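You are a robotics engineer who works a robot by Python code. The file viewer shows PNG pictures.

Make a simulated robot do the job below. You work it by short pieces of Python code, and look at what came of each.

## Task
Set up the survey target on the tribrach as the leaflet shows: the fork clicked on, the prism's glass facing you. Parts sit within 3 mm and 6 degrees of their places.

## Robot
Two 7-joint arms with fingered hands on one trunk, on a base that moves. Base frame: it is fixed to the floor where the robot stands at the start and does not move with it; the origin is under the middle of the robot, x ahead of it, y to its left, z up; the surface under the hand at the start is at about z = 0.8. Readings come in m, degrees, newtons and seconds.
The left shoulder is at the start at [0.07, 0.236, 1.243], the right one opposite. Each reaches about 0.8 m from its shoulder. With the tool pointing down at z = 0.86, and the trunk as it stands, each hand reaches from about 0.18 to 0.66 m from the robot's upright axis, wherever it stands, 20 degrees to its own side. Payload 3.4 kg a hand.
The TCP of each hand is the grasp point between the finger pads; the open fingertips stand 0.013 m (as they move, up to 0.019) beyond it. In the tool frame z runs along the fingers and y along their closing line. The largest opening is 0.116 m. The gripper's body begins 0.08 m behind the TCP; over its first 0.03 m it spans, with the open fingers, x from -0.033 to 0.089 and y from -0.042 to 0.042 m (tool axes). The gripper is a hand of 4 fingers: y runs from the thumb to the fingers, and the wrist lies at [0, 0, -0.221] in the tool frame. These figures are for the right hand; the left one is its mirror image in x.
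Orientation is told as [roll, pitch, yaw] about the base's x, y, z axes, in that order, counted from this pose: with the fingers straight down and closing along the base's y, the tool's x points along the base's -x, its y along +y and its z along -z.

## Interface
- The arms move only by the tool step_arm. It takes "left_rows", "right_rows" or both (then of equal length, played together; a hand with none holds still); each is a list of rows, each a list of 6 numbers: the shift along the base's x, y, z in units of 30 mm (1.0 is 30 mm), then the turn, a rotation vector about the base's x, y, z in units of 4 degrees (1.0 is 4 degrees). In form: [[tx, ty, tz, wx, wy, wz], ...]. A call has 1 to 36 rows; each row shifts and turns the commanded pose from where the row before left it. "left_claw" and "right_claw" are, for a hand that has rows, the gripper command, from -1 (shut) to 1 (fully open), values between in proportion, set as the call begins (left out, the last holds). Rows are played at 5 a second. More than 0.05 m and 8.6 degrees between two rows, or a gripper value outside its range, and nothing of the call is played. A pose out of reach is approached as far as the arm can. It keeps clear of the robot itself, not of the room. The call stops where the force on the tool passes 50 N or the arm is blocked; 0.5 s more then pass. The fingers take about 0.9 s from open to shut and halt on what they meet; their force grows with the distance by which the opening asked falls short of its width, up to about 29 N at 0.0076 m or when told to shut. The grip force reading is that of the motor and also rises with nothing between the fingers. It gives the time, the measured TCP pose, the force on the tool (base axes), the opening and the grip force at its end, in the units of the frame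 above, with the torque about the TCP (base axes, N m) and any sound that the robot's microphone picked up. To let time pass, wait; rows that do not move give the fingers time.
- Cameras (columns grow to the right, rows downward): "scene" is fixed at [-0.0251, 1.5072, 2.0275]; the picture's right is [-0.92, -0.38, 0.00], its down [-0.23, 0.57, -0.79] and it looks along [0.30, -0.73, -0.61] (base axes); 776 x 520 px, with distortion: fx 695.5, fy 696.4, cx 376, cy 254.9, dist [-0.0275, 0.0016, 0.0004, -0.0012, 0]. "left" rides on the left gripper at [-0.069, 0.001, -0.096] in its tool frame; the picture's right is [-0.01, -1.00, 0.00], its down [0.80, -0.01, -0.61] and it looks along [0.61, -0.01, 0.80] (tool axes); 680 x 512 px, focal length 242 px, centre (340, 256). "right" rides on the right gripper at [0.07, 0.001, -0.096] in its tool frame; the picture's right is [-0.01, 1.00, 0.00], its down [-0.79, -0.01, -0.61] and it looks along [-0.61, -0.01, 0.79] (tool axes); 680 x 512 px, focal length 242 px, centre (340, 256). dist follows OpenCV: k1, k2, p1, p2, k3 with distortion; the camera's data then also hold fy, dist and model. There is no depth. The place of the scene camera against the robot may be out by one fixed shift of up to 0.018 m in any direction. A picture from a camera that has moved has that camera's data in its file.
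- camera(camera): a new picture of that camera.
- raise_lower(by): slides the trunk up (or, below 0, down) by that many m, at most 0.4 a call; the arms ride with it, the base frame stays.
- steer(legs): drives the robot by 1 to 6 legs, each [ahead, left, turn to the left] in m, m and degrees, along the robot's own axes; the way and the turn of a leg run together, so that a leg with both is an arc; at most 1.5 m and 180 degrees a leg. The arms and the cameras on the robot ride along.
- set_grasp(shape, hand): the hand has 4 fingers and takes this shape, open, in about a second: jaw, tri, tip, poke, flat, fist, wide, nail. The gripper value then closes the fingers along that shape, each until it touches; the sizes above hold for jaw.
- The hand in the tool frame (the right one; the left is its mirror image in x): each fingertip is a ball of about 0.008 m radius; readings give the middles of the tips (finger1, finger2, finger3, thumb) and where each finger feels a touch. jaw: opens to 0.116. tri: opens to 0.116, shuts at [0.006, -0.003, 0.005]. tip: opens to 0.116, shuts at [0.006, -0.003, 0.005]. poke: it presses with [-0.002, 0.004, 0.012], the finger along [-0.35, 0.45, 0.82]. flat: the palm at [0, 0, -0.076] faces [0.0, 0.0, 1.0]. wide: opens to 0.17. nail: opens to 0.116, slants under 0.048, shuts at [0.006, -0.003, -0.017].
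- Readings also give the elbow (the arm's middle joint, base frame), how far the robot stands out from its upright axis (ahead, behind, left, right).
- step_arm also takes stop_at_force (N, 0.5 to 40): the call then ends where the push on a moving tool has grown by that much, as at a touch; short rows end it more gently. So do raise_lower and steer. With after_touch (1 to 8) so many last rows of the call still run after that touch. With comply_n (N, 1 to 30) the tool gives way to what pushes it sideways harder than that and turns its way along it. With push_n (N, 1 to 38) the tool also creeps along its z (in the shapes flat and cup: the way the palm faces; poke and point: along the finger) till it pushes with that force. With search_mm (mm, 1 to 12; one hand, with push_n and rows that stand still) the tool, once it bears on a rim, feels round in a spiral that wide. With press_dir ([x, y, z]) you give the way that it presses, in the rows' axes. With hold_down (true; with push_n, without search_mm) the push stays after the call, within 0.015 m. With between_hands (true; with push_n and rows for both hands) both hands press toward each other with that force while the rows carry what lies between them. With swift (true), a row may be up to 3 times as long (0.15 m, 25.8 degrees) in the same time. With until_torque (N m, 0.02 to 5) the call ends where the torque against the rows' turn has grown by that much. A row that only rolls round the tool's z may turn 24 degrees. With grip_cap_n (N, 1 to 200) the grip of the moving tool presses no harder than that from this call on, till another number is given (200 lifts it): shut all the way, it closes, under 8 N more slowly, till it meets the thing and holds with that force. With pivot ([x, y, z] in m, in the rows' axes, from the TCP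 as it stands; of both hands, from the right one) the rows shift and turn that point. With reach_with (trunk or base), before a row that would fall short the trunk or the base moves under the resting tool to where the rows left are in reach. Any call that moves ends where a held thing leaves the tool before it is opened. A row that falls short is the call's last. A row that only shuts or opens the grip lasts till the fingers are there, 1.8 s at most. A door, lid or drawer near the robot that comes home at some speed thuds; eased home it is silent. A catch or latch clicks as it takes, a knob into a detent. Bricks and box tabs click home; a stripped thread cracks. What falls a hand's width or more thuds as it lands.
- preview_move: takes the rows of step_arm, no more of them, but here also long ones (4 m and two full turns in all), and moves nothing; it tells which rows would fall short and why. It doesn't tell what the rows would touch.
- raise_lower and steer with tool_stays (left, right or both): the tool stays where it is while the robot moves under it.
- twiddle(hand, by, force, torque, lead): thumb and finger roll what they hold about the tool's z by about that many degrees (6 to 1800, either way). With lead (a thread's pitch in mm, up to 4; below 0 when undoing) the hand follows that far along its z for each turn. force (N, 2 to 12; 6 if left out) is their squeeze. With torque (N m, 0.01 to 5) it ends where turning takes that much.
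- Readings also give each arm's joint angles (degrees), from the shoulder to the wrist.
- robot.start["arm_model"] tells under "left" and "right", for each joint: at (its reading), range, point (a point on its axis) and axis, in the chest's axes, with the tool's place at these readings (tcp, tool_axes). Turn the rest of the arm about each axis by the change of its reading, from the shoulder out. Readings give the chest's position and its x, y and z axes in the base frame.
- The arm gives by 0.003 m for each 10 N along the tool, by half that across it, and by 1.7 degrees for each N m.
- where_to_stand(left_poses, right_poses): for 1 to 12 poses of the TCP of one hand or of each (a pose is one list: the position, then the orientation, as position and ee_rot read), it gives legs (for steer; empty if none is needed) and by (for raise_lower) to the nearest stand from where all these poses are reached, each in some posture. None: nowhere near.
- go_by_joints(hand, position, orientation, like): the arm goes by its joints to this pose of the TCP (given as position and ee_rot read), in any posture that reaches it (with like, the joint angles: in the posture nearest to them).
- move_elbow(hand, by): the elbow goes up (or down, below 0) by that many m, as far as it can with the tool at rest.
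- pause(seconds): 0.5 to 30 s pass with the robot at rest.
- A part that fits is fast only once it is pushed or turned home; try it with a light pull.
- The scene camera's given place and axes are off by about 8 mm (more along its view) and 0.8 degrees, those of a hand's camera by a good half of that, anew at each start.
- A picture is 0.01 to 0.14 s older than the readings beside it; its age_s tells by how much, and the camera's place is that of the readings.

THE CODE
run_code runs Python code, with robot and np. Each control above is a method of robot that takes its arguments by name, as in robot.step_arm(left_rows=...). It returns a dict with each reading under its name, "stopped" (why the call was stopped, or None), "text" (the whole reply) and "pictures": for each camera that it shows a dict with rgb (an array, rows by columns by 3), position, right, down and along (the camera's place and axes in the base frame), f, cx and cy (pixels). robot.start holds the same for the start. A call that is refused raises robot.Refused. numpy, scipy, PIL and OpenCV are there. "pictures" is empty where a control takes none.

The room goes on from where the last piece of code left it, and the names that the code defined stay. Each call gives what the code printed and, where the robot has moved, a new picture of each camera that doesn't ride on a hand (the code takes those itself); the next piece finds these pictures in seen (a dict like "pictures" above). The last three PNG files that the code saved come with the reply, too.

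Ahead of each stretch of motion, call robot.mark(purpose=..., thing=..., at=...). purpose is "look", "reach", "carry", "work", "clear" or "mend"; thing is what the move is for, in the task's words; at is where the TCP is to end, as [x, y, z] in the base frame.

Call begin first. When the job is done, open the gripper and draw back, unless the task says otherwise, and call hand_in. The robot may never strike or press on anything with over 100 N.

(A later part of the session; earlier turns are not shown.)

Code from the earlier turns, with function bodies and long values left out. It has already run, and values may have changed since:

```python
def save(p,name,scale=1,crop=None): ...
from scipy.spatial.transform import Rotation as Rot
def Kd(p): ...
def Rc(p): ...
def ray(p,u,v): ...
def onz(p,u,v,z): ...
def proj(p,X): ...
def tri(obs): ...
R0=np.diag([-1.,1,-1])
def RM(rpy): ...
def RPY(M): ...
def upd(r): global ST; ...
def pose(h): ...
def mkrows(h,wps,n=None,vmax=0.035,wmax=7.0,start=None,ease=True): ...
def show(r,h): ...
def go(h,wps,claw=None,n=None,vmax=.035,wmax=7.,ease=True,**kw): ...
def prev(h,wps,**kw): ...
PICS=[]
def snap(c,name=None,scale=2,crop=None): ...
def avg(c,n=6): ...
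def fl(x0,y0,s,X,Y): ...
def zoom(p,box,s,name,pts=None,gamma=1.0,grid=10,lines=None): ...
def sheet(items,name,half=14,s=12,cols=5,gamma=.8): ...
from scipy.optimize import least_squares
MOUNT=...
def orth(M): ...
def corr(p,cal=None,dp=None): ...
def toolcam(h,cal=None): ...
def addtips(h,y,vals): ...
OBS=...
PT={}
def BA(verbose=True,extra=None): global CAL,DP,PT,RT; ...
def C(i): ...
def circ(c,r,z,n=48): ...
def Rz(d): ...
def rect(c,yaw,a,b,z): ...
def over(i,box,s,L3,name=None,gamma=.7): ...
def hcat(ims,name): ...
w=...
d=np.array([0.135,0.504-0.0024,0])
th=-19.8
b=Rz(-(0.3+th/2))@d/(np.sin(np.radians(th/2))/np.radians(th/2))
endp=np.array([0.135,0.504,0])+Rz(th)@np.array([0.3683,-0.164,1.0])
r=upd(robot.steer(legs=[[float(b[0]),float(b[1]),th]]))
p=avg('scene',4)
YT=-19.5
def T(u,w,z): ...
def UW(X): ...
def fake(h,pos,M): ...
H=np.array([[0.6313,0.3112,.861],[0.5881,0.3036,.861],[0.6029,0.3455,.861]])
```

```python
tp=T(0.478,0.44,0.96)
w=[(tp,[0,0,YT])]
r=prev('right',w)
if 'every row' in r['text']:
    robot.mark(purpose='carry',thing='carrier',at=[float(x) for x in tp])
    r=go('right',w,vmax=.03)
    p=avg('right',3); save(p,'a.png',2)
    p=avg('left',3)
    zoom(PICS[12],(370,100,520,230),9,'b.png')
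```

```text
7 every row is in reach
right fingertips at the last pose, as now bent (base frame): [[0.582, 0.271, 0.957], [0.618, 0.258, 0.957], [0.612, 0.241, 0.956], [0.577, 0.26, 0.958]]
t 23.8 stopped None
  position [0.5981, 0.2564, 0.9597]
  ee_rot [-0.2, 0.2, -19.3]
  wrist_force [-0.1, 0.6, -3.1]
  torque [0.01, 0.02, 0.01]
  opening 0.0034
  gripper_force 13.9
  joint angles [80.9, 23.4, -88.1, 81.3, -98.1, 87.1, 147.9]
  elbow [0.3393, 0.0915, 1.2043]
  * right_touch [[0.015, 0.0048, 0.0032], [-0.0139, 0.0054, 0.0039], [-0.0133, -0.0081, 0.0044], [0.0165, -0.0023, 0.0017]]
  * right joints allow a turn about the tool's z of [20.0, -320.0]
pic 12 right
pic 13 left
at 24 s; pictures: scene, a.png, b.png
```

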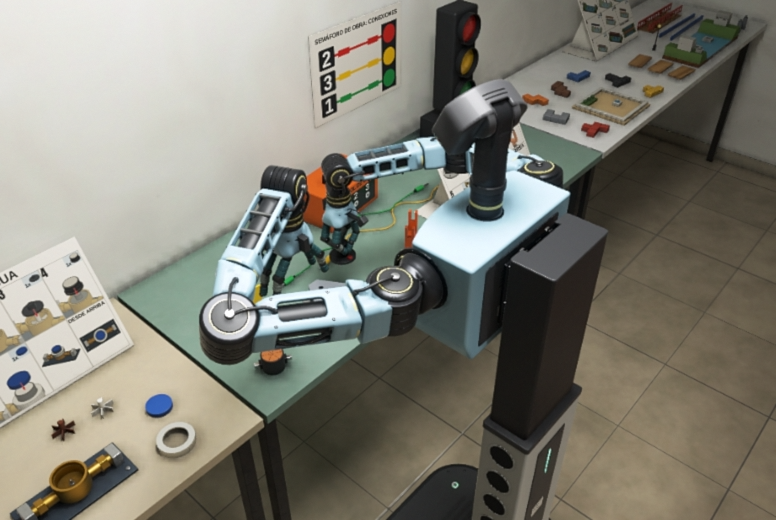

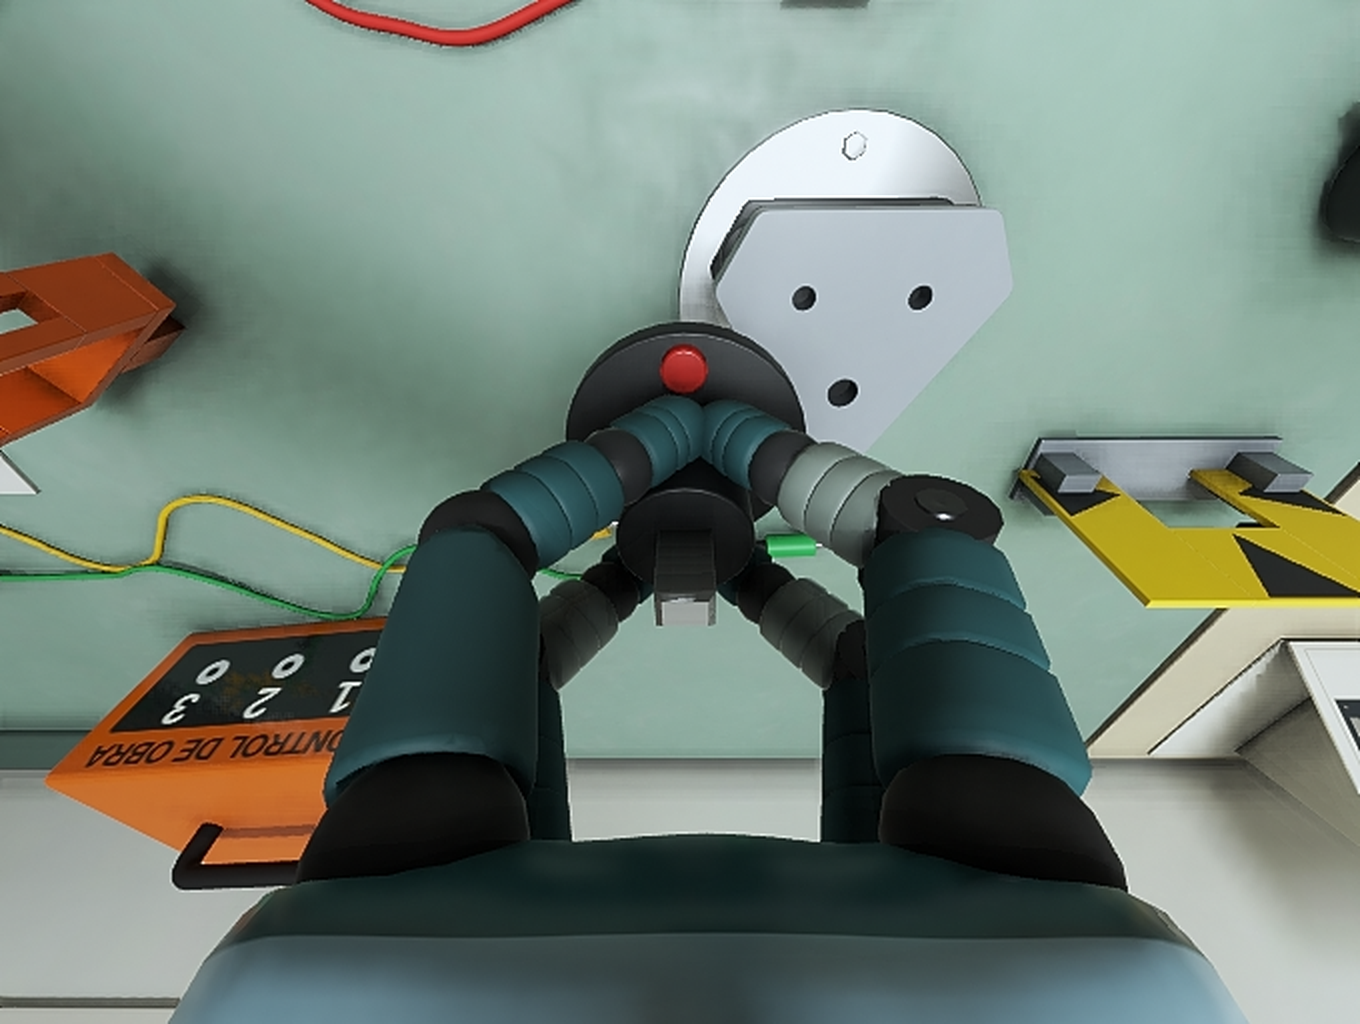

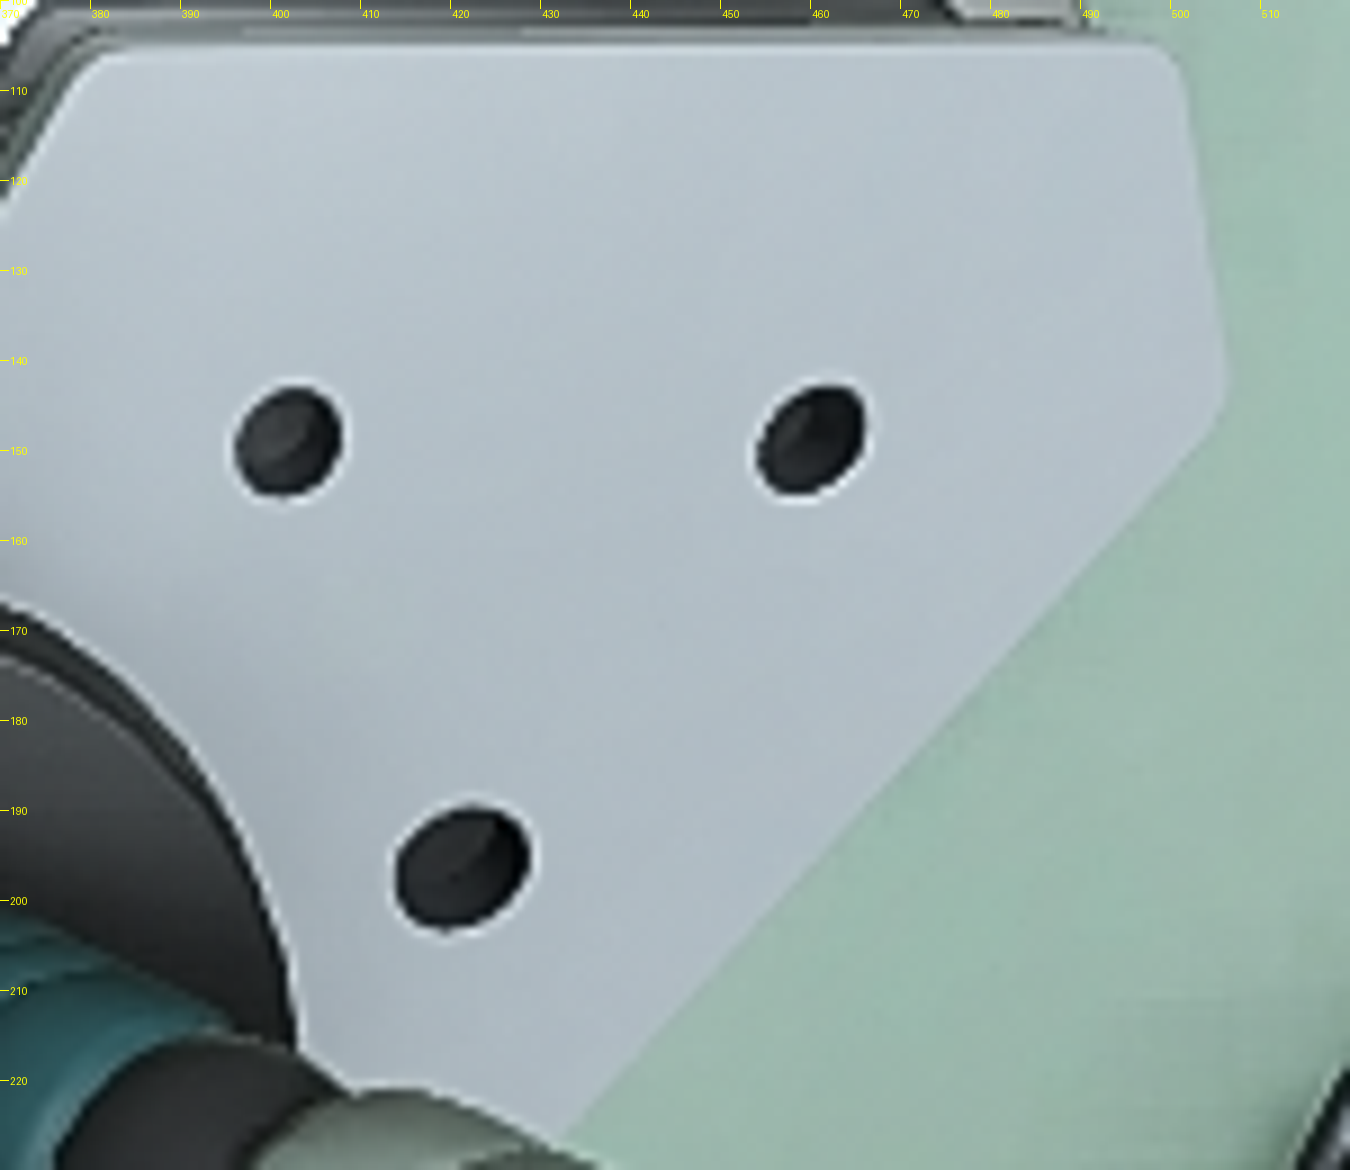

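```python
def blob(i,u,v,r=9,dark=True):
    g=PICS[i]['rgb'].astype(float).mean(2)
    u0,v0=int(u),int(v); a=g[v0-r:v0+r+1,u0-r:u0+r+1]
    bg=np.median(np.r_[a[0],a[-1],a[:,0],a[:,-1]]); lo=np.percentile(a,3)
    wgt=np.clip(((bg-a)/(bg-lo)-.25)/.5,0,1)
    yy,xx=np.mgrid[v0-r:v0+r+1,u0-r:u0+r+1]
    return (i,float((wgt*(xx+.5)).sum()/wgt.sum()),float((wgt*(yy+.5)).sum()/wgt.sum()))
OBS['hb']=[blob(12,421.3,196.4,11),blob(8,635.5,329,7),blob(2,646.5,197,8),blob(0,321.2,287.5,4)]
OBS['hs']=[blob(12,402,149,10),blob(8,651.5,311,6),blob(2,665,166,7),blob(0,337.7,289.8,3)]
OBS['h3']=[blob(12,460,149,10),blob(8,671.5,317.5,6),blob(0,325.3,298.5,3)]
print(OBS['hb'],OBS['hs'],OBS['h3'])
it=[('bolt',12,427,73),('bolt',9,459,213),('bolt',10,513,46.5),('bolt',8,664,272),('plug2',9,495,174),('plug2',10,478,91.5),('bl',9,87,202),('bl',8,388,155.5),
('plug',8,222,48),('fk1',9,171,315),('fk2',9,157,309),('plT',9,550,351),('plT',12,572,302),('plT2',9,659,350),('stand',12,520,219)]
sheet(it,'a.png')
hcat([zoom(PICS[6],(280,155,410,320),6,None,gamma=.6),zoom(PICS[12],(280,155,410,320),6,None,gamma=.6)],'b.png')
```

```text
[(12, 421.30240682249223, 196.49709844062772), (8, 635.5092252533307, 329.11994284417176), (2, 646.4893245318857, 197.26139654586171), (0, 321.0378679198615, 287.54946821667085)] [(12, 402.1589692585225, 149.2167998340501), (8, 651.1903510012785, 311.30772330925), (2, 665.0726902676699, 166.78395214012585), (0, 337.6742443176061, 289.95625992097)] [(12, 460.28156355829435, 148.99342453940335), (8, 671.4218716631636, 317.4882655756499), (0, 325.3348430549803, 298.53905166669665)]
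at 24 s; pictures: a.png, b.png
```

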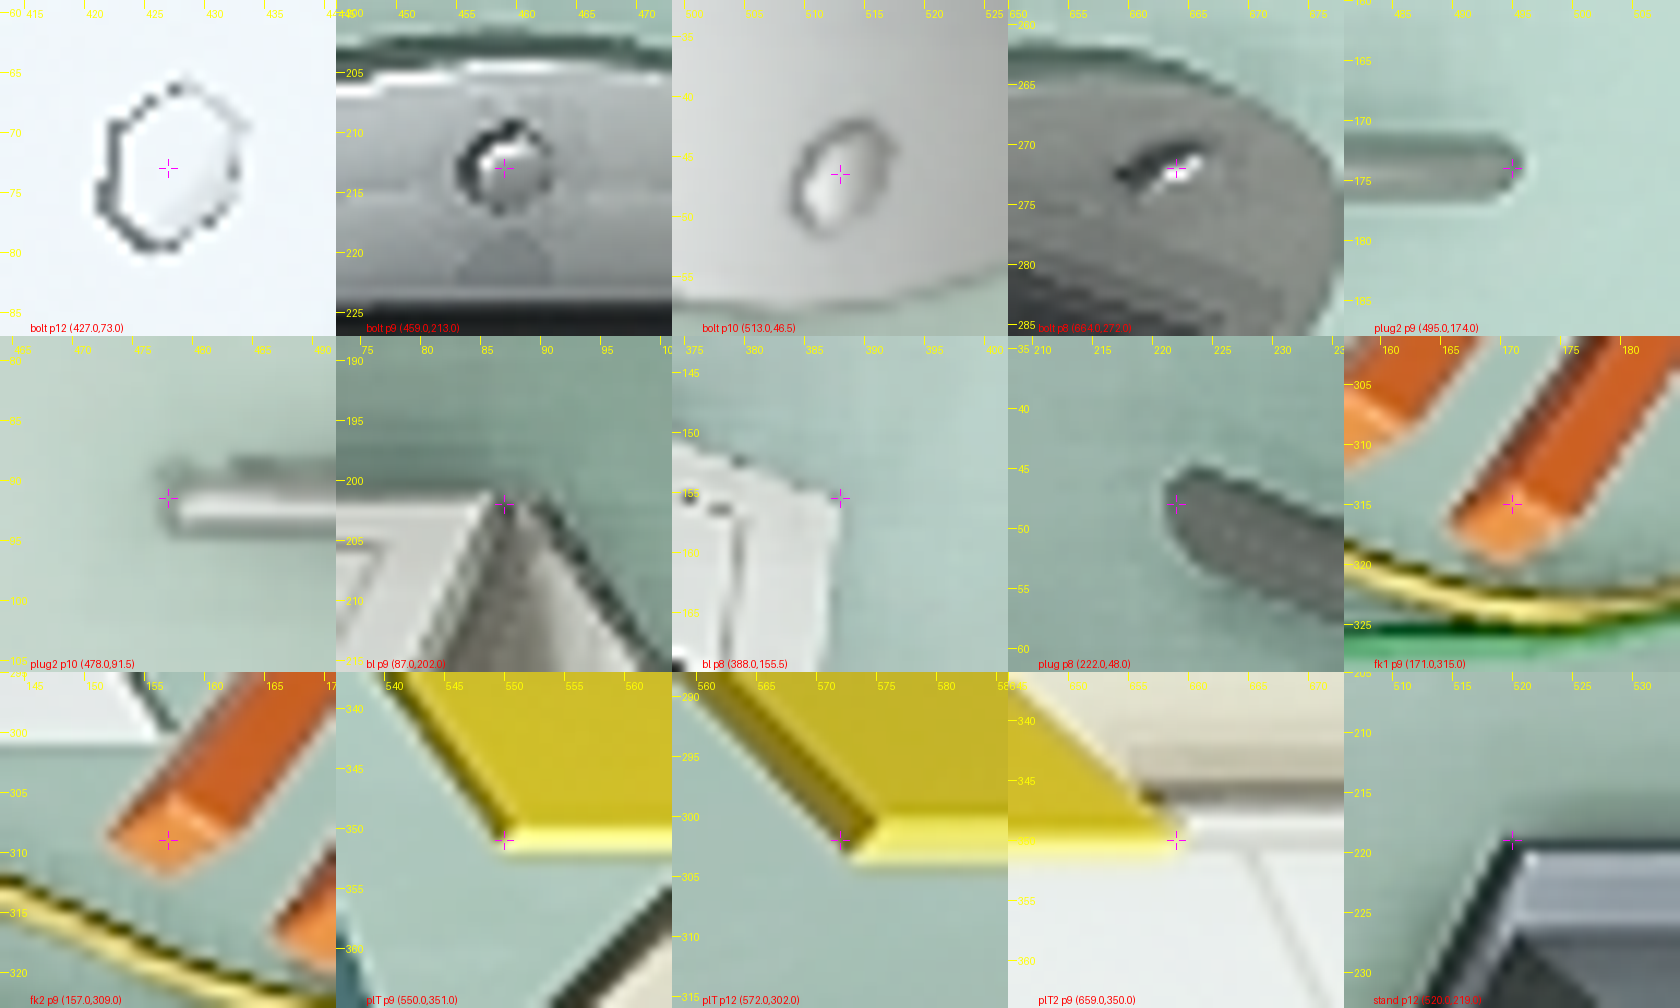

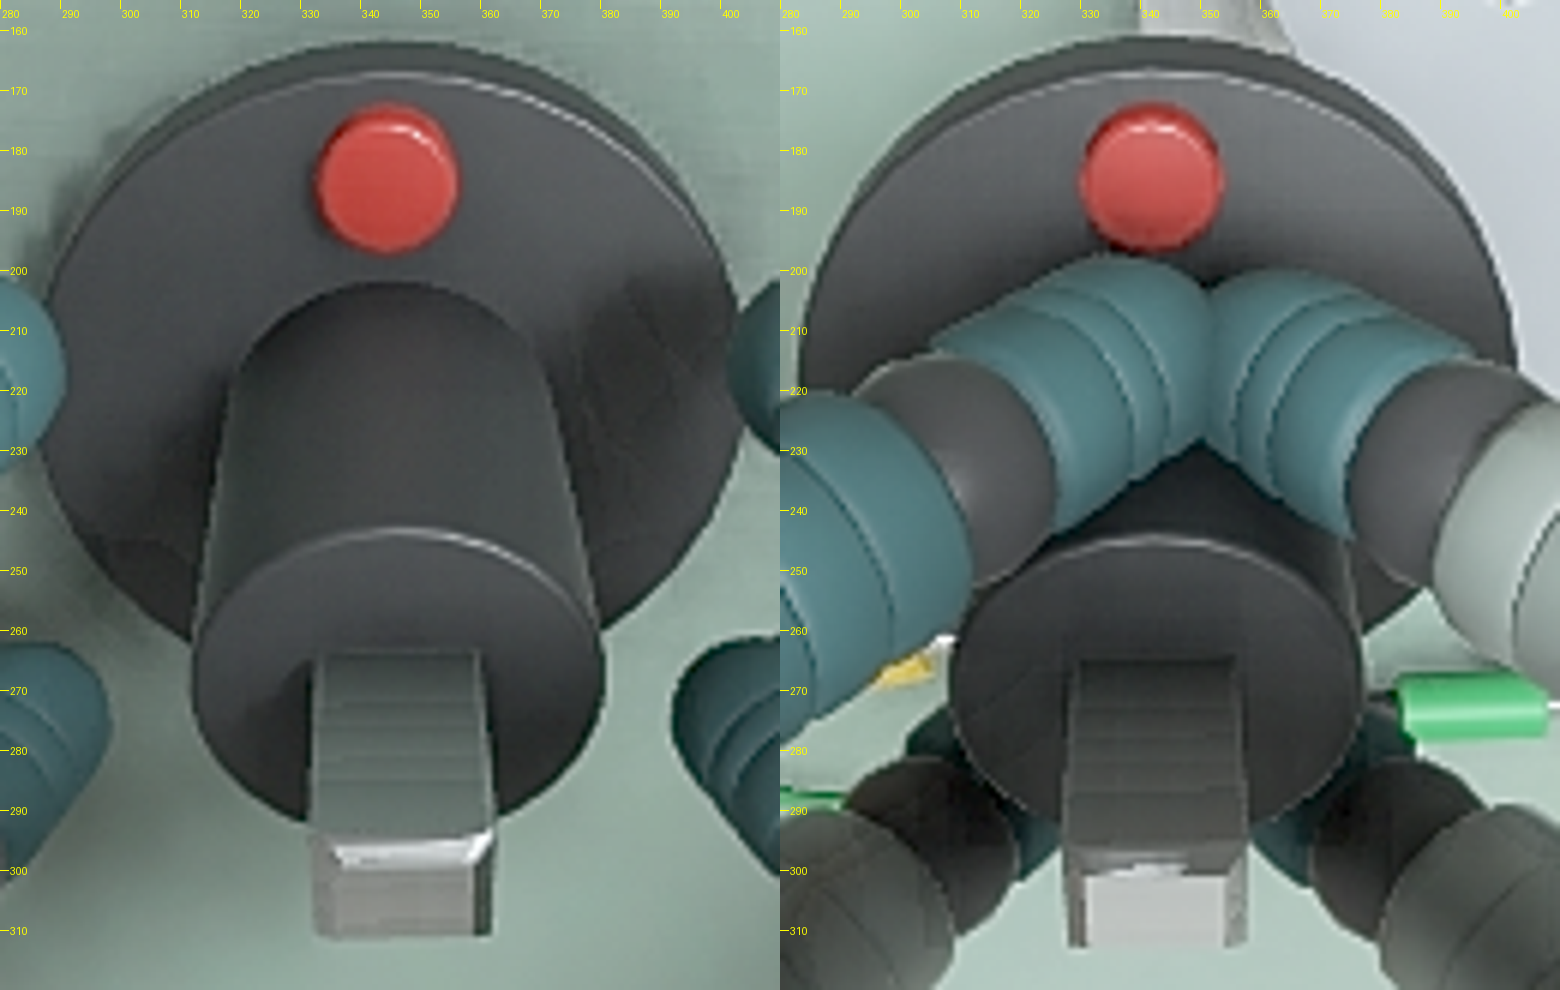

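```python
OBS['bolt']=[(12,427.3,73),(9,459.3,213.3),(10,513,46.8)]
OBS['bl']+=[(9,85.8,200.9),(8,388.2,155.5)]
OBS['fk1']+=[(9,170.8,316.7)];OBS['fk2']+=[(9,157.2,308.9)]
OBS['plT']=[(9,550.9,349.9),(12,575.0,300.3),(0,190+420/6,260+150/6)]
OBS['dot']+=[(6,344.6,185.6)]
OBS['sp']+=[(6,346.8,305.3)]
OBS['glass']=[(9,667.0,233.2),(10,335.2,33.2),(0,190+492/6,260+562/6)]
OBS['stand']=[(12,520.8,219.9),(9,517.5,285.0)]
def ex(pts):
    a,b,c=pts['hb'],pts['hs'],pts['h3']
    return [(a[2]-b[2])/.0002,(a[2]-c[2])/.0002,(pts['fk1'][2]-pts['fk2'][2])/.0002,(pts['bl'][2]-pts['br'][2])/.0003]
BA(extra=ex)
Hh=np.array([PT[k] for k in ('hb','hs','h3')]); hc=Hh.mean(0); print(hc,UW(hc))
for h in Hh: d=h-hc; print(np.hypot(*d[:2]),np.degrees(np.arctan2(d[1],d[0])))
```

```text
tips mm [-0.2  0.1 -0.2  0.4  0.4  0.5  0.3  0.2 -0.2 -0.  -0.2 -0.3 -0.1 -0.3
  0.1 -0.2 -0.4 -0.  -0.3 -0.1  0.4 -0.   0.4 -0.2] 0.00787862023821712
tl [ 0.5175 -0.1583  1.0672] [(2, 0.2, -0.1), (4, -0.2, 0.4), (0, 0.2, 0.0)]
bl [ 0.3757 -0.1077  0.8067] [(4, -0.0, -0.3), (1, -0.0, -0.0), (9, 0.2, 0.3), (8, -0.1, -0.1)]
br [ 0.2352 -0.504   0.8067] [(4, -0.1, 0.3), (5, -0.0, -0.1)]
plug [ 0.2805 -0.2733  0.8057] [(4, -0.0, -0.1), (1, 0.0, -0.1)]
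dot [ 0.2275 -0.6453  0.8223] [(4, -0.0, -0.0), (5, -0.1, 0.1), (6, 0.0, -0.0)]
sp [ 0.2469 -0.6629  0.8782] [(4, 0.2, -0.1), (5, 0.1, -0.1), (6, -0.1, 0.1)]
fk1 [ 0.5222 -0.0411  0.9005] [(2, -0.2, 0.3), (4, 0.3, -0.3), (9, -0.2, 0.1)]
fk2 [ 0.5043 -0.0452  0.9006] [(2, 0.4, -0.0), (4, -0.4, 0.0), (9, -0.0, -0.1)]
hb [0.6343 0.3157 0.858 ] [(12, 0.1, -0.1), (8, -0.1, -0.1), (2, -0.2, -0.1), (0, -0.2, 0.0)]
hs [0.5903 0.3074 0.8579] [(12, -0.1, 0.1), (8, 0.2, 0.1), (2, -0.0, -0.0), (0, -0.1, -0.2)]
h3 [0.6053 0.3497 0.858 ] [(12, 0.0, -0.1), (8, -0.1, 0.2), (0, -0.1, -0.1)]
bolt [0.5541 0.3444 0.8113] [(12, -0.0, 0.1), (9, 0.1, -0.1), (10, 0.1, 0.1)]
plT [0.7494 0.4183 0.9112] [(9, -0.1, 0.0), (12, 0.0, -0.0), (0, -0.0, -0.0)]
glass [0.6405 0.5647 0.8499] [(9, 0.1, 0.0), (10, 0.1, -0.1), (0, 0.1, 0.2)]
stand [0.7319 0.4309 0.8047] [(12, 0.1, 0.0), (9, -0.1, -0.0)]
scene [ -4.2681   4.064  -16.9386] [ 0.0897  0.1962 -0.3294]
left [-2.0777  1.2464 -6.4087] [-0.0632 -0.1184 -0.3589]
right [-2.6912 -2.4828 -2.8672] [0.2781 0.0034 0.0079]
cost 13.375936179298758
[0.61   0.3243 0.8579] [0.4667 0.5093 0.8579]
0.025804553326229687 -19.391777744040333
0.025884564766019823 -139.4282982647332
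0.02583038431878381 100.43623332036951
at 24 s; pictures: none, as the robot has not moved
```

```python
from scipy.ndimage import map_coordinates, gaussian_filter
def curve_d(uv,pt):
    a=uv[:-1];b=uv[1:];ab=b-a;t=np.clip(((pt-a)*ab).sum(1)/np.maximum((ab*ab).sum(1),1e-12),0,1)
    d=pt-(a+ab*t[:,None]);k=np.argmin((d*d).sum(1))
    return np.sign(ab[k,0]*d[k,1]-ab[k,1]*d[k,0])*np.linalg.norm(d[k])
# carrier frame: origin disc underside centre, x to the back
def carr(g):
    rd,hd,rc,hcol,hs,hdot,rdot=g
    return dict(db=circ((0,0),rd,0,120),dt=circ((0,0),rd,hd,120),ct=circ((0,0),rc,hcol,120),sp=np.array([0,0,hs]),dot=np.array([-rdot,0,hdot]))
ob6=dict(db=[(344,161.6)],dt=[(344,166.8),(286.6,208),(403.3,208),(311.7,262.3),(380.3,259.5)],ct=[(311.8,268),(381,268),(346,243.2),(331.5,292.1),(362.5,291.4)],sp=(346.8,305.3),dot=(344.6,185.8))
ob5=dict(db=[(338,128.9)],dt=[(338,131.2),(301,167),(375.9,168),(338,205.9)],ct=[(318.8,187),(357.6,187),(338,169)],sp=(338,199.3),dot=(339.4,142.7))
ob12=dict(db=[(342,160.9)],dt=[(342,166.6),(283,218),(402.7,215),(377.3,260.3)],ct=[(308,269),(377.2,269),(342.5,244.7),(327.3,292.8),(357.8,292.8)],sp=(342.7,307.0),dot=(342.0,185.5))
def oerr(p,mod,ob,t,Rm):
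    e=[]
    for k,v in ob.items():
        uv=proj(p,mod[k]@Rm.T+t)
        if isinstance(v,tuple): e+=list(uv[0]-v)
        else: e+=[curve_d(uv,np.array(q,float)) for q in v]
    return e
def f(x): 
    m=carr(x[4:]);return oerr(C(6),m,ob6,x[:3],Rz(x[3]))+oerr(C(5),m,ob5,x[:3],Rz(x[3]))
s=least_squares(f,[.247,-.663,.812,-42,.035,.008,.016,.046,.066,.01,.026],x_scale=[.001]*3+[1]+[.001]*7);print(s.x,np.round(s.fun,1));G=s.x[4:]
def f2(x): return oerr(C(12),carr(G),ob12,x[:3],Rot.from_euler('xyz',x[3:],degrees=True).as_matrix())
s2=least_squares(f2,[.598,.256,.927,0,0,-19.5],x_scale=[.001]*3+[1]*3);print(s2.x,np.round(s2.fun,1))
def toolpose(p):
    t,Rm=MOUNT[p['cam']]; M=Rc(p).T@orth(Rm); return np.array(p['position'])-M@t,M
tp,M=toolpose(PICS[12]);print(tp,RPY(M))
Rcar=Rot.from_euler('xyz',s2.x[3:],degrees=True).as_matrix()
tin=M.T@(s2.x[:3]-tp);Rin=M.T@Rcar;print(tin,Rot.from_matrix(R0@Rin).as_euler('xyz',degrees=True))
```

```text
[  0.2472  -0.663    0.8094 -41.9154   0.0346   0.0082   0.0156   0.0483
   0.0686   0.0141   0.0268] [-0.2 -0.5  0.1  0.   0.1 -0.6 -0.1  0.6 -0.4 -0.4 -0.1  0.1 -0.   0.1
 -0.   0.4  0.   0.5  0.4  0.1  0.2 -0.1  0.1  0.2  0.1 -0.1  0. ]
[  0.597    0.2559   0.9252   0.3602   1.0913 -18.8512] [ 0.  -0.5  0.1  0.2 -0.1  0.3  0.2 -0.3  0.1 -0.  -0.1  0.3 -0.   0.4]
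[0.5982 0.2565 0.9595] [ -0.1642   0.2609 -19.4626]
[ 0.0008 -0.0009  0.0343] [0.5217 0.8287 0.6137]
at 24 s; pictures: none, as the robot has not moved
```

```python
Mt=Rz(-19.5)@Rin.T
def tgt(dz): return hc+[0,0,dz]-Mt@tin
print(tgt(0),RPY(Mt))
robot.mark(purpose='carry',thing='carrier',at=[float(x) for x in tgt(0)])
r=go('right',[(tgt(0.038),Mt),(tgt(0.014),Mt)],vmax=.018)
p=avg('right',3)
print(toolpose(p)[0],RPY(toolpose(p)[1]))
# predicted outline of the top plate from picture 12
outl=[onz(C(12),u,v,hc[2]) for u,v in [(370,122.5),(378.5,107.5),(383,105),(497,105),(501,108),(506.2,142),(504.5,148),(433,225)]]
m=carr(G);tp,M=toolpose(p)
L3=[np.array(outl)]+[m[k]@(M@Rin).T+tp+M@tin for k in ('db','dt','ct')]+[circ(hc,G[0],hc[2])]
over(len(PICS)-1,(220,100,470,330),6,L3,'a.png')
```

```text
[0.6106 0.3253 0.8923] [ -0.5128  -0.8342 -20.1062]
t 26.3 stopped None
  position [0.6092, 0.3254, 0.9066]
  ee_rot [-0.4, -1.1, -20.4]
  wrist_force [0.0, -0.5, -3.2]
  torque [0.0, -0.03, 0.0]
  opening 0.0034
  gripper_force 14.6
  joint angles [76.2, 11.1, -91.5, 72.8, -103.0, 81.8, 153.7]
  elbow [0.3643, 0.1429, 1.1737]
  * right_touch [[0.0151, 0.0057, 0.0025], [-0.0142, 0.0048, 0.0034], [-0.0147, -0.0075, 0.0038], [0.0166, -0.0018, 0.0019]]
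  * right joints allow a turn about the tool's z of [20.0, -320.0]
pic 14 right
[0.6099 0.3266 0.9066] [ -0.3854  -0.9834 -20.2854]
at 26 s; pictures: scene, a.png
```

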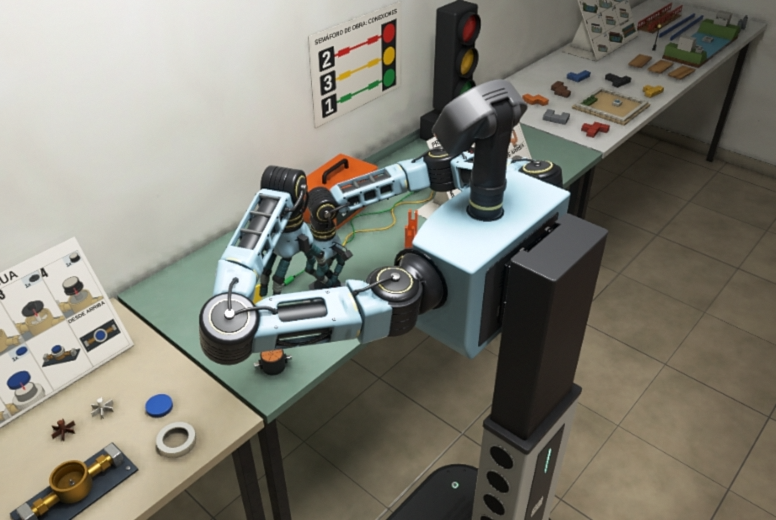

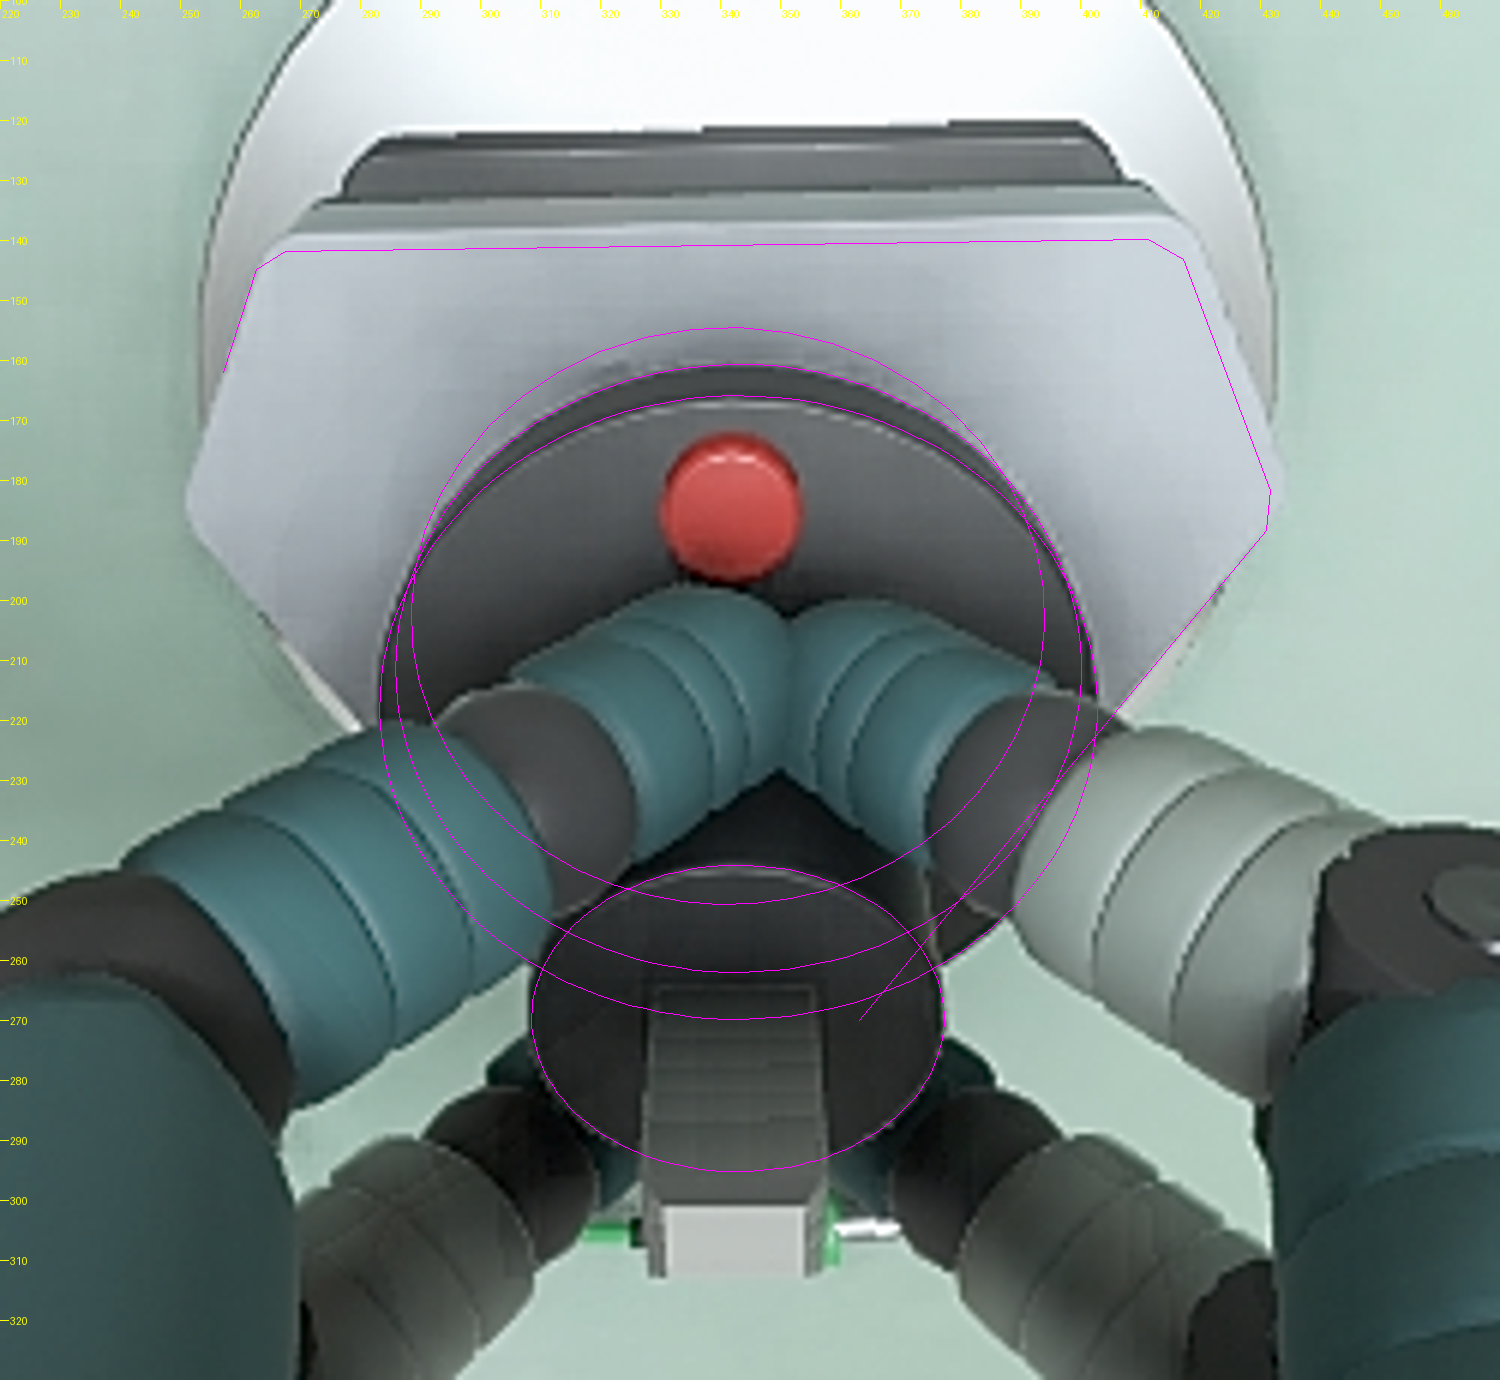

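```python
def edge_pts(i,a,b,n=6,w=3.5,sig=.7):
    g=gaussian_filter(PICS[i]['rgb'].astype(float),(sig,sig,0))
    a=np.array(a,float);b=np.array(b,float);t=(b-a)/np.linalg.norm(b-a);nn=np.array([-t[1],t[0]])
    out=[];ss=np.arange(-w,w+.01,.1)
    for k in np.linspace(0,1,n):
        c=a+(b-a)*k;prof=0
        for o in (-1,0,1):
            P=c+o*t+ss[:,None]*nn
            prof=prof+np.stack([map_coordinates(g[...,ch],[P[:,1]-.5,P[:,0]-.5],order=3) for ch in range(3)],1)
        d=np.linalg.norm(np.gradient(prof,axis=0),axis=1);j=np.argmax(d)
        out.append(c+ss[j]*nn)
    return np.array(out)
# edges: normal angle (tribrach frame), points
E12=[(180,edge_pts(12,(390,105),(490,105),w=1.8)),(120,edge_pts(12,(502,114),(505.5,138),w=2)),(60,edge_pts(12,(500,153),(440,217.5),w=2)),(240,edge_pts(12,(376,111.5),(361,137),w=2)),(300,edge_pts(12,(359.5,149),(364,160),n=3,w=2))]
E14=[(180,edge_pts(14,(287,138.4),(403,135.9),w=1.8)),(120,edge_pts(14,(421,143),(430,167),w=2.5)),(60,edge_pts(14,(431,189),(410,214.5),w=2.5)),(240,edge_pts(14,(263,146),(254,173),w=2.5)),(300,edge_pts(14,(255,192),(277,217.5),w=2.5))]
for i,E in ((12,E12),(14,E14)):
    for ang,pts in E:
        n=Rz(-19.5+ang)[:,0]; print(i,ang,np.round([1000*(onz(C(i),u,v,hc[2])-hc)@n for u,v in pts],1))
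hcat([zoom(PICS[12],(350,95,520,230),5,None,pts=np.vstack([e for _,e in E12])),zoom(PICS[14],(245,125,440,230),5,None,pts=np.vstack([e for _,e in E14]))],'a.png')
```

```text
12 180 [42.2 42.1 42.  42.9 42.8 42. ]
12 120 [57.2 57.3 57.4 57.1 57.2 57.3]
12 60 [41.9 42.  42.  42.  42.  42.1]
12 240 [57.5 57.5 57.5 57.5 57.5 57.5]
12 300 [41.9 42.  42. ]
14 180 [43.7 43.8 44.  43.7 43.7 43.7]
14 120 [58.7 58.9 58.7 58.8 58.9 59.1]
14 60 [41.6 41.5 41.8 42.3 41.9 41.9]
14 240 [57.5 57.5 57.5 57.5 57.7 57.5]
14 300 [40.3 40.4 40.2 41.7 40.5 40.4]
at 26 s; pictures: a.png
```

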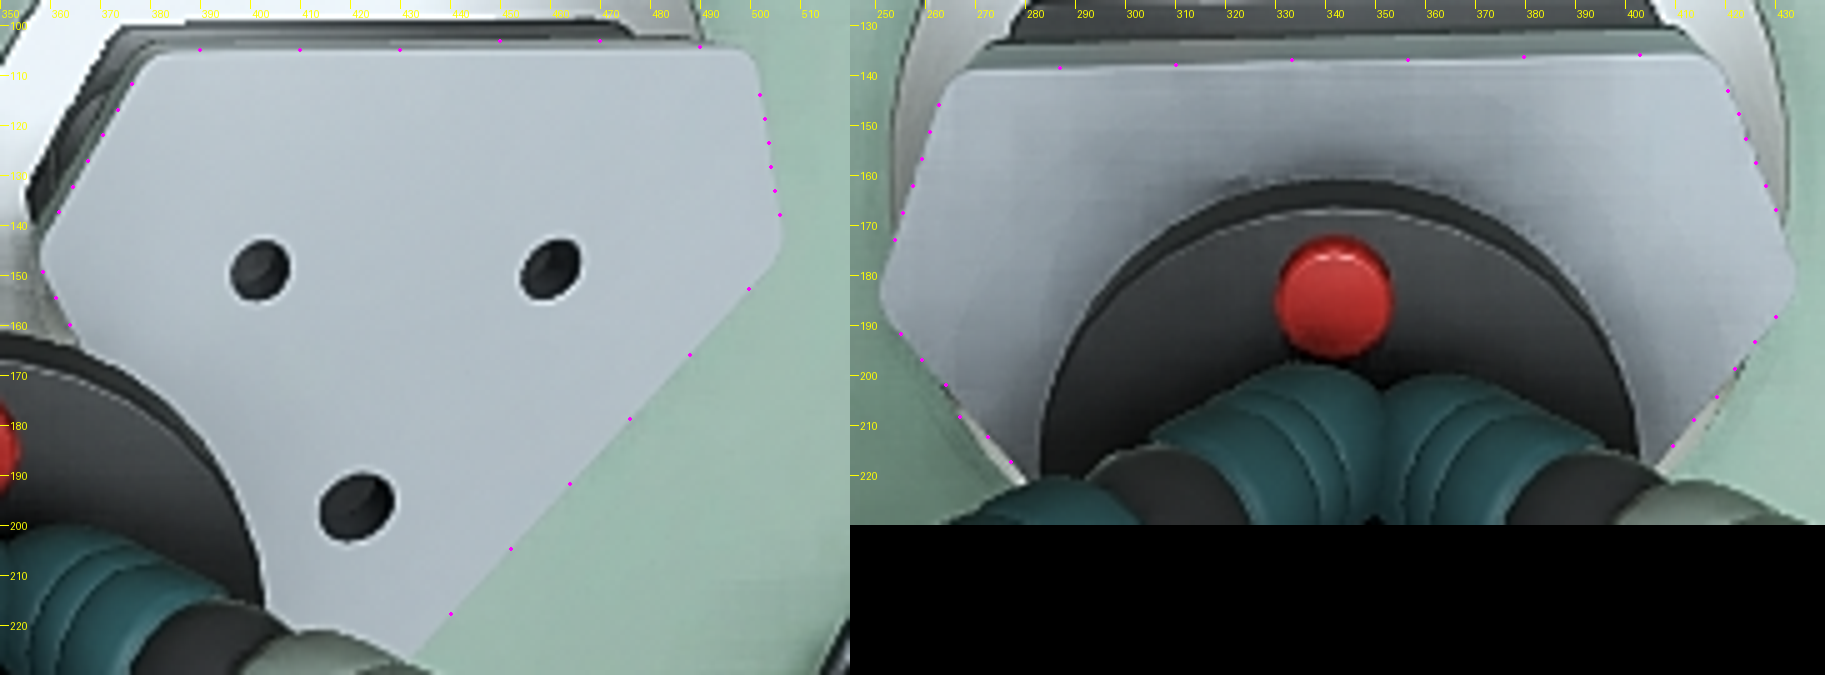

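```python
def rel(h,d,rot=(0,0,0),n=1):
    return [list(map(float,np.r_[np.array(d)/.03/n,np.array(rot)/4/n]))]*n
p=PICS[14];tp,M=toolpose(p)
cur=tp+M@tin; goal=hc+T(-.0016,.00087,0)
d=goal-cur; dr=np.degrees(Rot.from_matrix(Rz(-19.5)@(M@Rin).T).as_rotvec())
print(UW(d),dr)
d2=d-np.cross(np.radians(dr),M@tin)
rows=rel('right',[d2[0],d2[1],-.002],dr)+rel('right',[0,0,d[2]+.002-.003],n=6)
robot.mark(purpose='carry',thing='carrier',at=[float(x) for x in tp+d2])
r=upd(robot.step_arm(right_rows=rows,stop_at_force=5));show(r,'right')
p=avg('right',2);print(toolpose(p)[0]);zoom(p,(220,100,470,330),5,'a.png',gamma=.7)
```

```text
[-0.0006 -0.0002 -0.0143] [-0.068   0.1841  0.1772]
t 28.0 stopped None
  position [0.6099, 0.3256, 0.8906]
  ee_rot [-0.4, -1.1, -20.2]
  wrist_force [1.0, 0.3, -1.0]
  torque [0.04, 0.04, 0.01]
  opening 0.0034
  gripper_force 14.5
  joint angles [74.8, 10.7, -92.3, 71.5, -104.0, 80.2, 153.2]
  elbow [0.3662, 0.1455, 1.1702]
  * right_touch [[0.0151, 0.0042, 0.0021], [-0.0141, 0.0049, 0.003], [-0.0141, -0.0076, 0.0044], [0.0169, -0.0007, 0.0029]]
  * right joints allow a turn about the tool's z of [20.0, -320.0]
pic 15 right
[0.6104 0.3258 0.8904]
at 28 s; pictures: scene, a.png
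```

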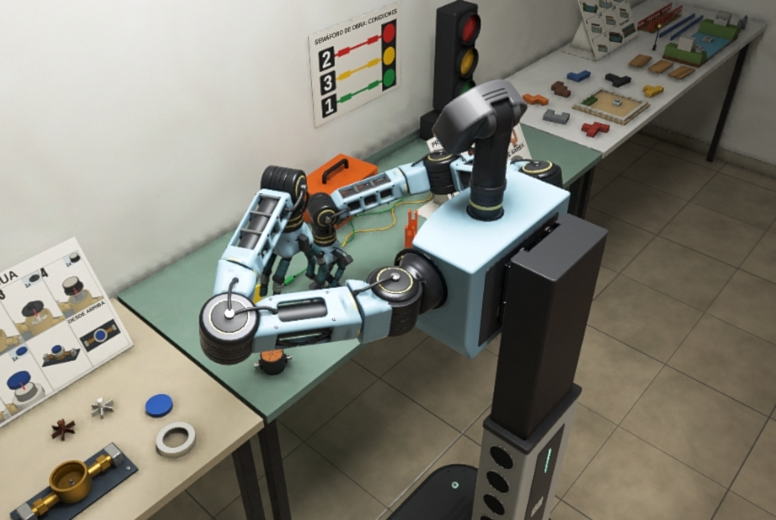

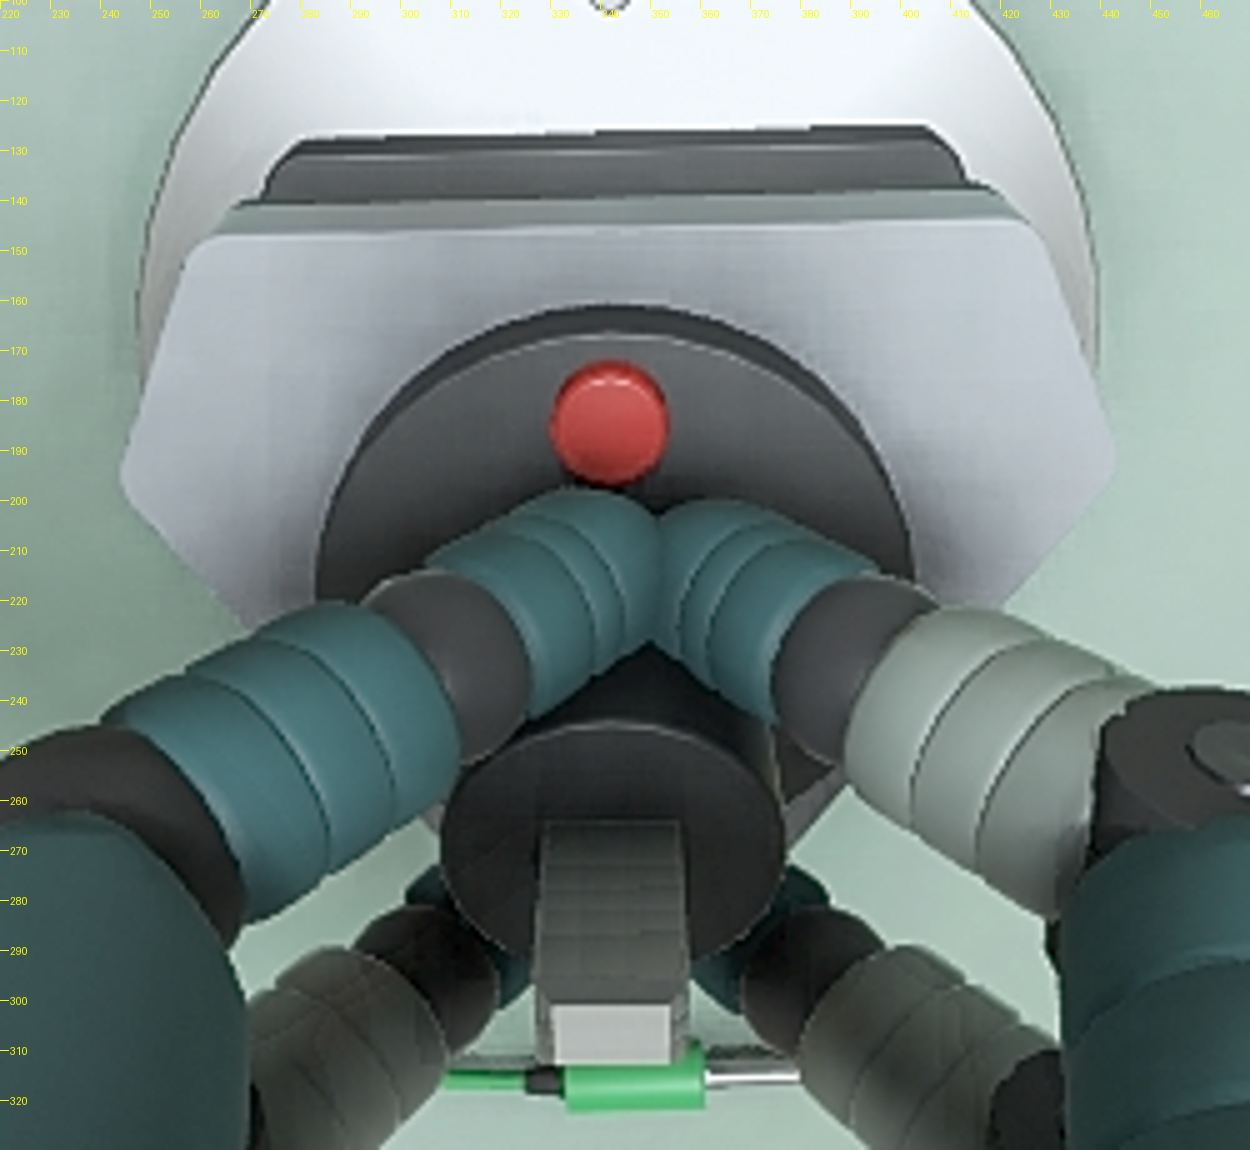

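```python
robot.mark(purpose='work',thing='carrier',at=[0.61,0.3256,0.888])
r=upd(robot.step_arm(right_rows=rel('right',[0,0,-.005],n=4),stop_at_force=6));show(r,'right')
p=avg('right',2);print(toolpose(p)[0]);zoom(p,(220,100,470,330),5,'a.png',gamma=.7)
```

```text
t 29.2 stopped stopped in row 4 (right hand): the force on the tool changed by as much as was asked; the commanded pose now lies on the row's line, as far along as the tool got
  position [0.6102, 0.3258, 0.8903]
  ee_rot [-0.3, -1.0, -20.2]
  wrist_force [0.2, 0.2, -0.3]
  torque [0.03, 0.05, 0.03]
  opening 0.0038
  gripper_force 14.2
  joint angles [74.8, 10.5, -92.3, 71.1, -103.9, 80.3, 153.0]
  elbow [0.3644, 0.1488, 1.1703]
  * right_touch [[0.0157, 0.0044, 0.003], [-0.0143, 0.0048, 0.0034], [-0.0144, -0.0077, 0.0044], [0.0165, -0.0013, 0.0026]]
  * right joints allow a turn about the tool's z of [20.0, -320.0]
  * stopped in row 4 (right hand) the force on the tool changed by as much as was asked; the commanded pose now lies on the row's line, as far along as the tool got
pic 16 right
[0.6095 0.3252 0.8908]
at 29 s; pictures: scene, a.png
```

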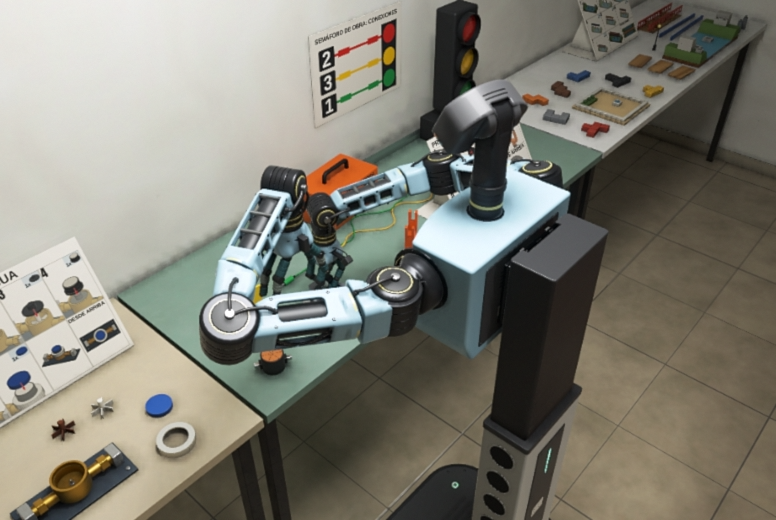

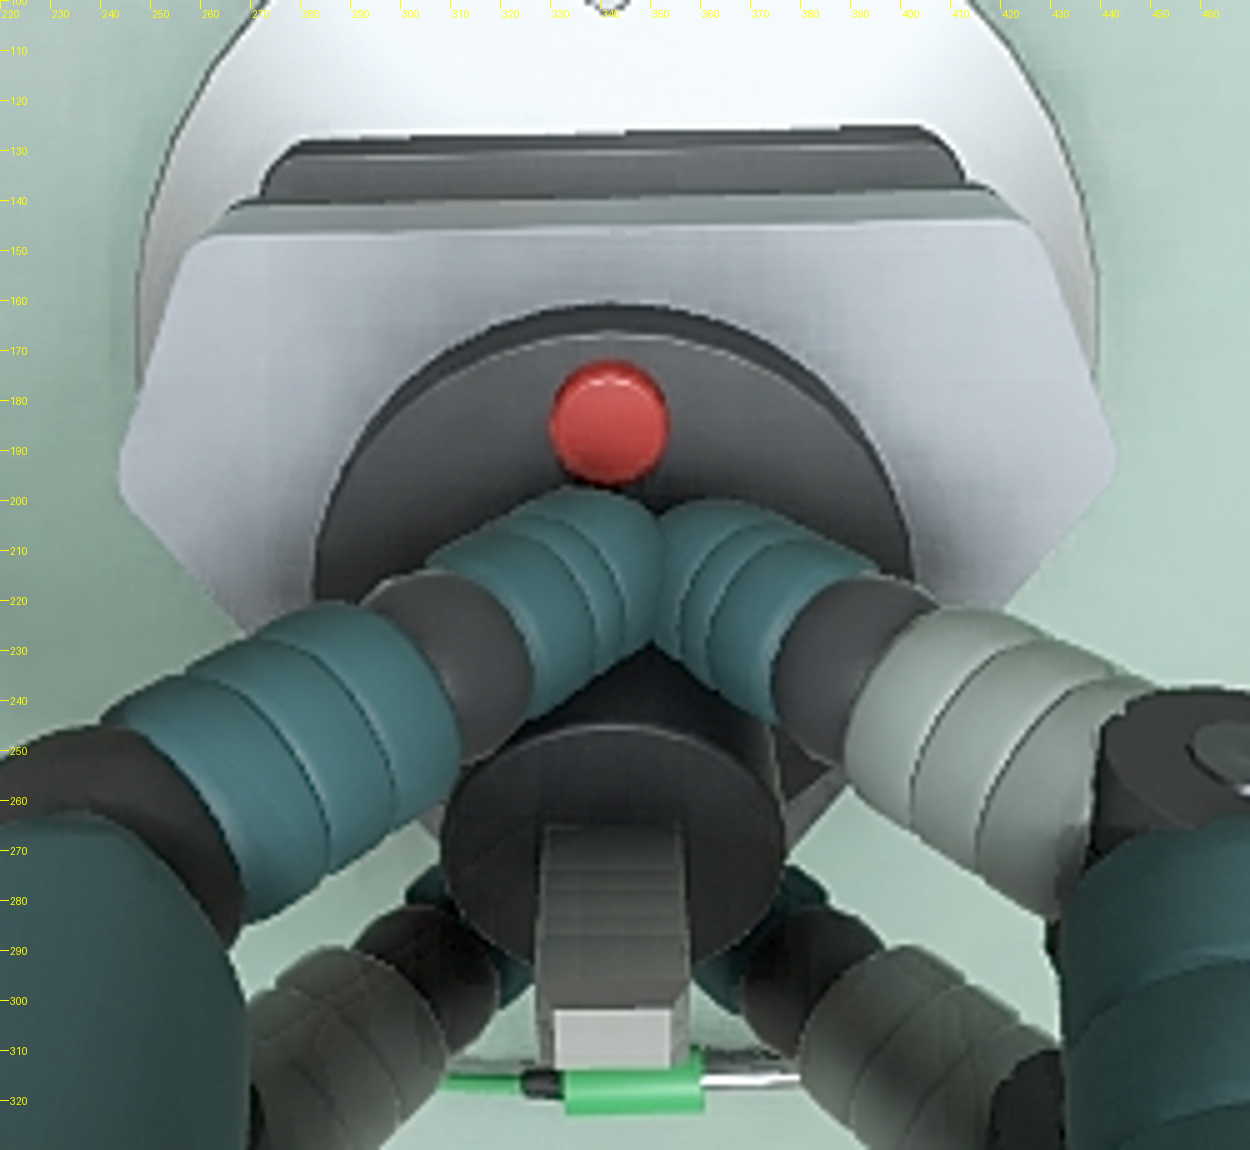

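```python
hcat([zoom(PICS[2],(390,55,530,130),8,None),zoom(PICS[4],(570,120,680,215),7,None)],'a.png')
hcat([zoom(PICS[16],(0,100,120,260),6,None),zoom(PICS[12],(0,110,110,240),7,None)],'b.png')
```

```text
at 29 s; pictures: a.png, b.png
```

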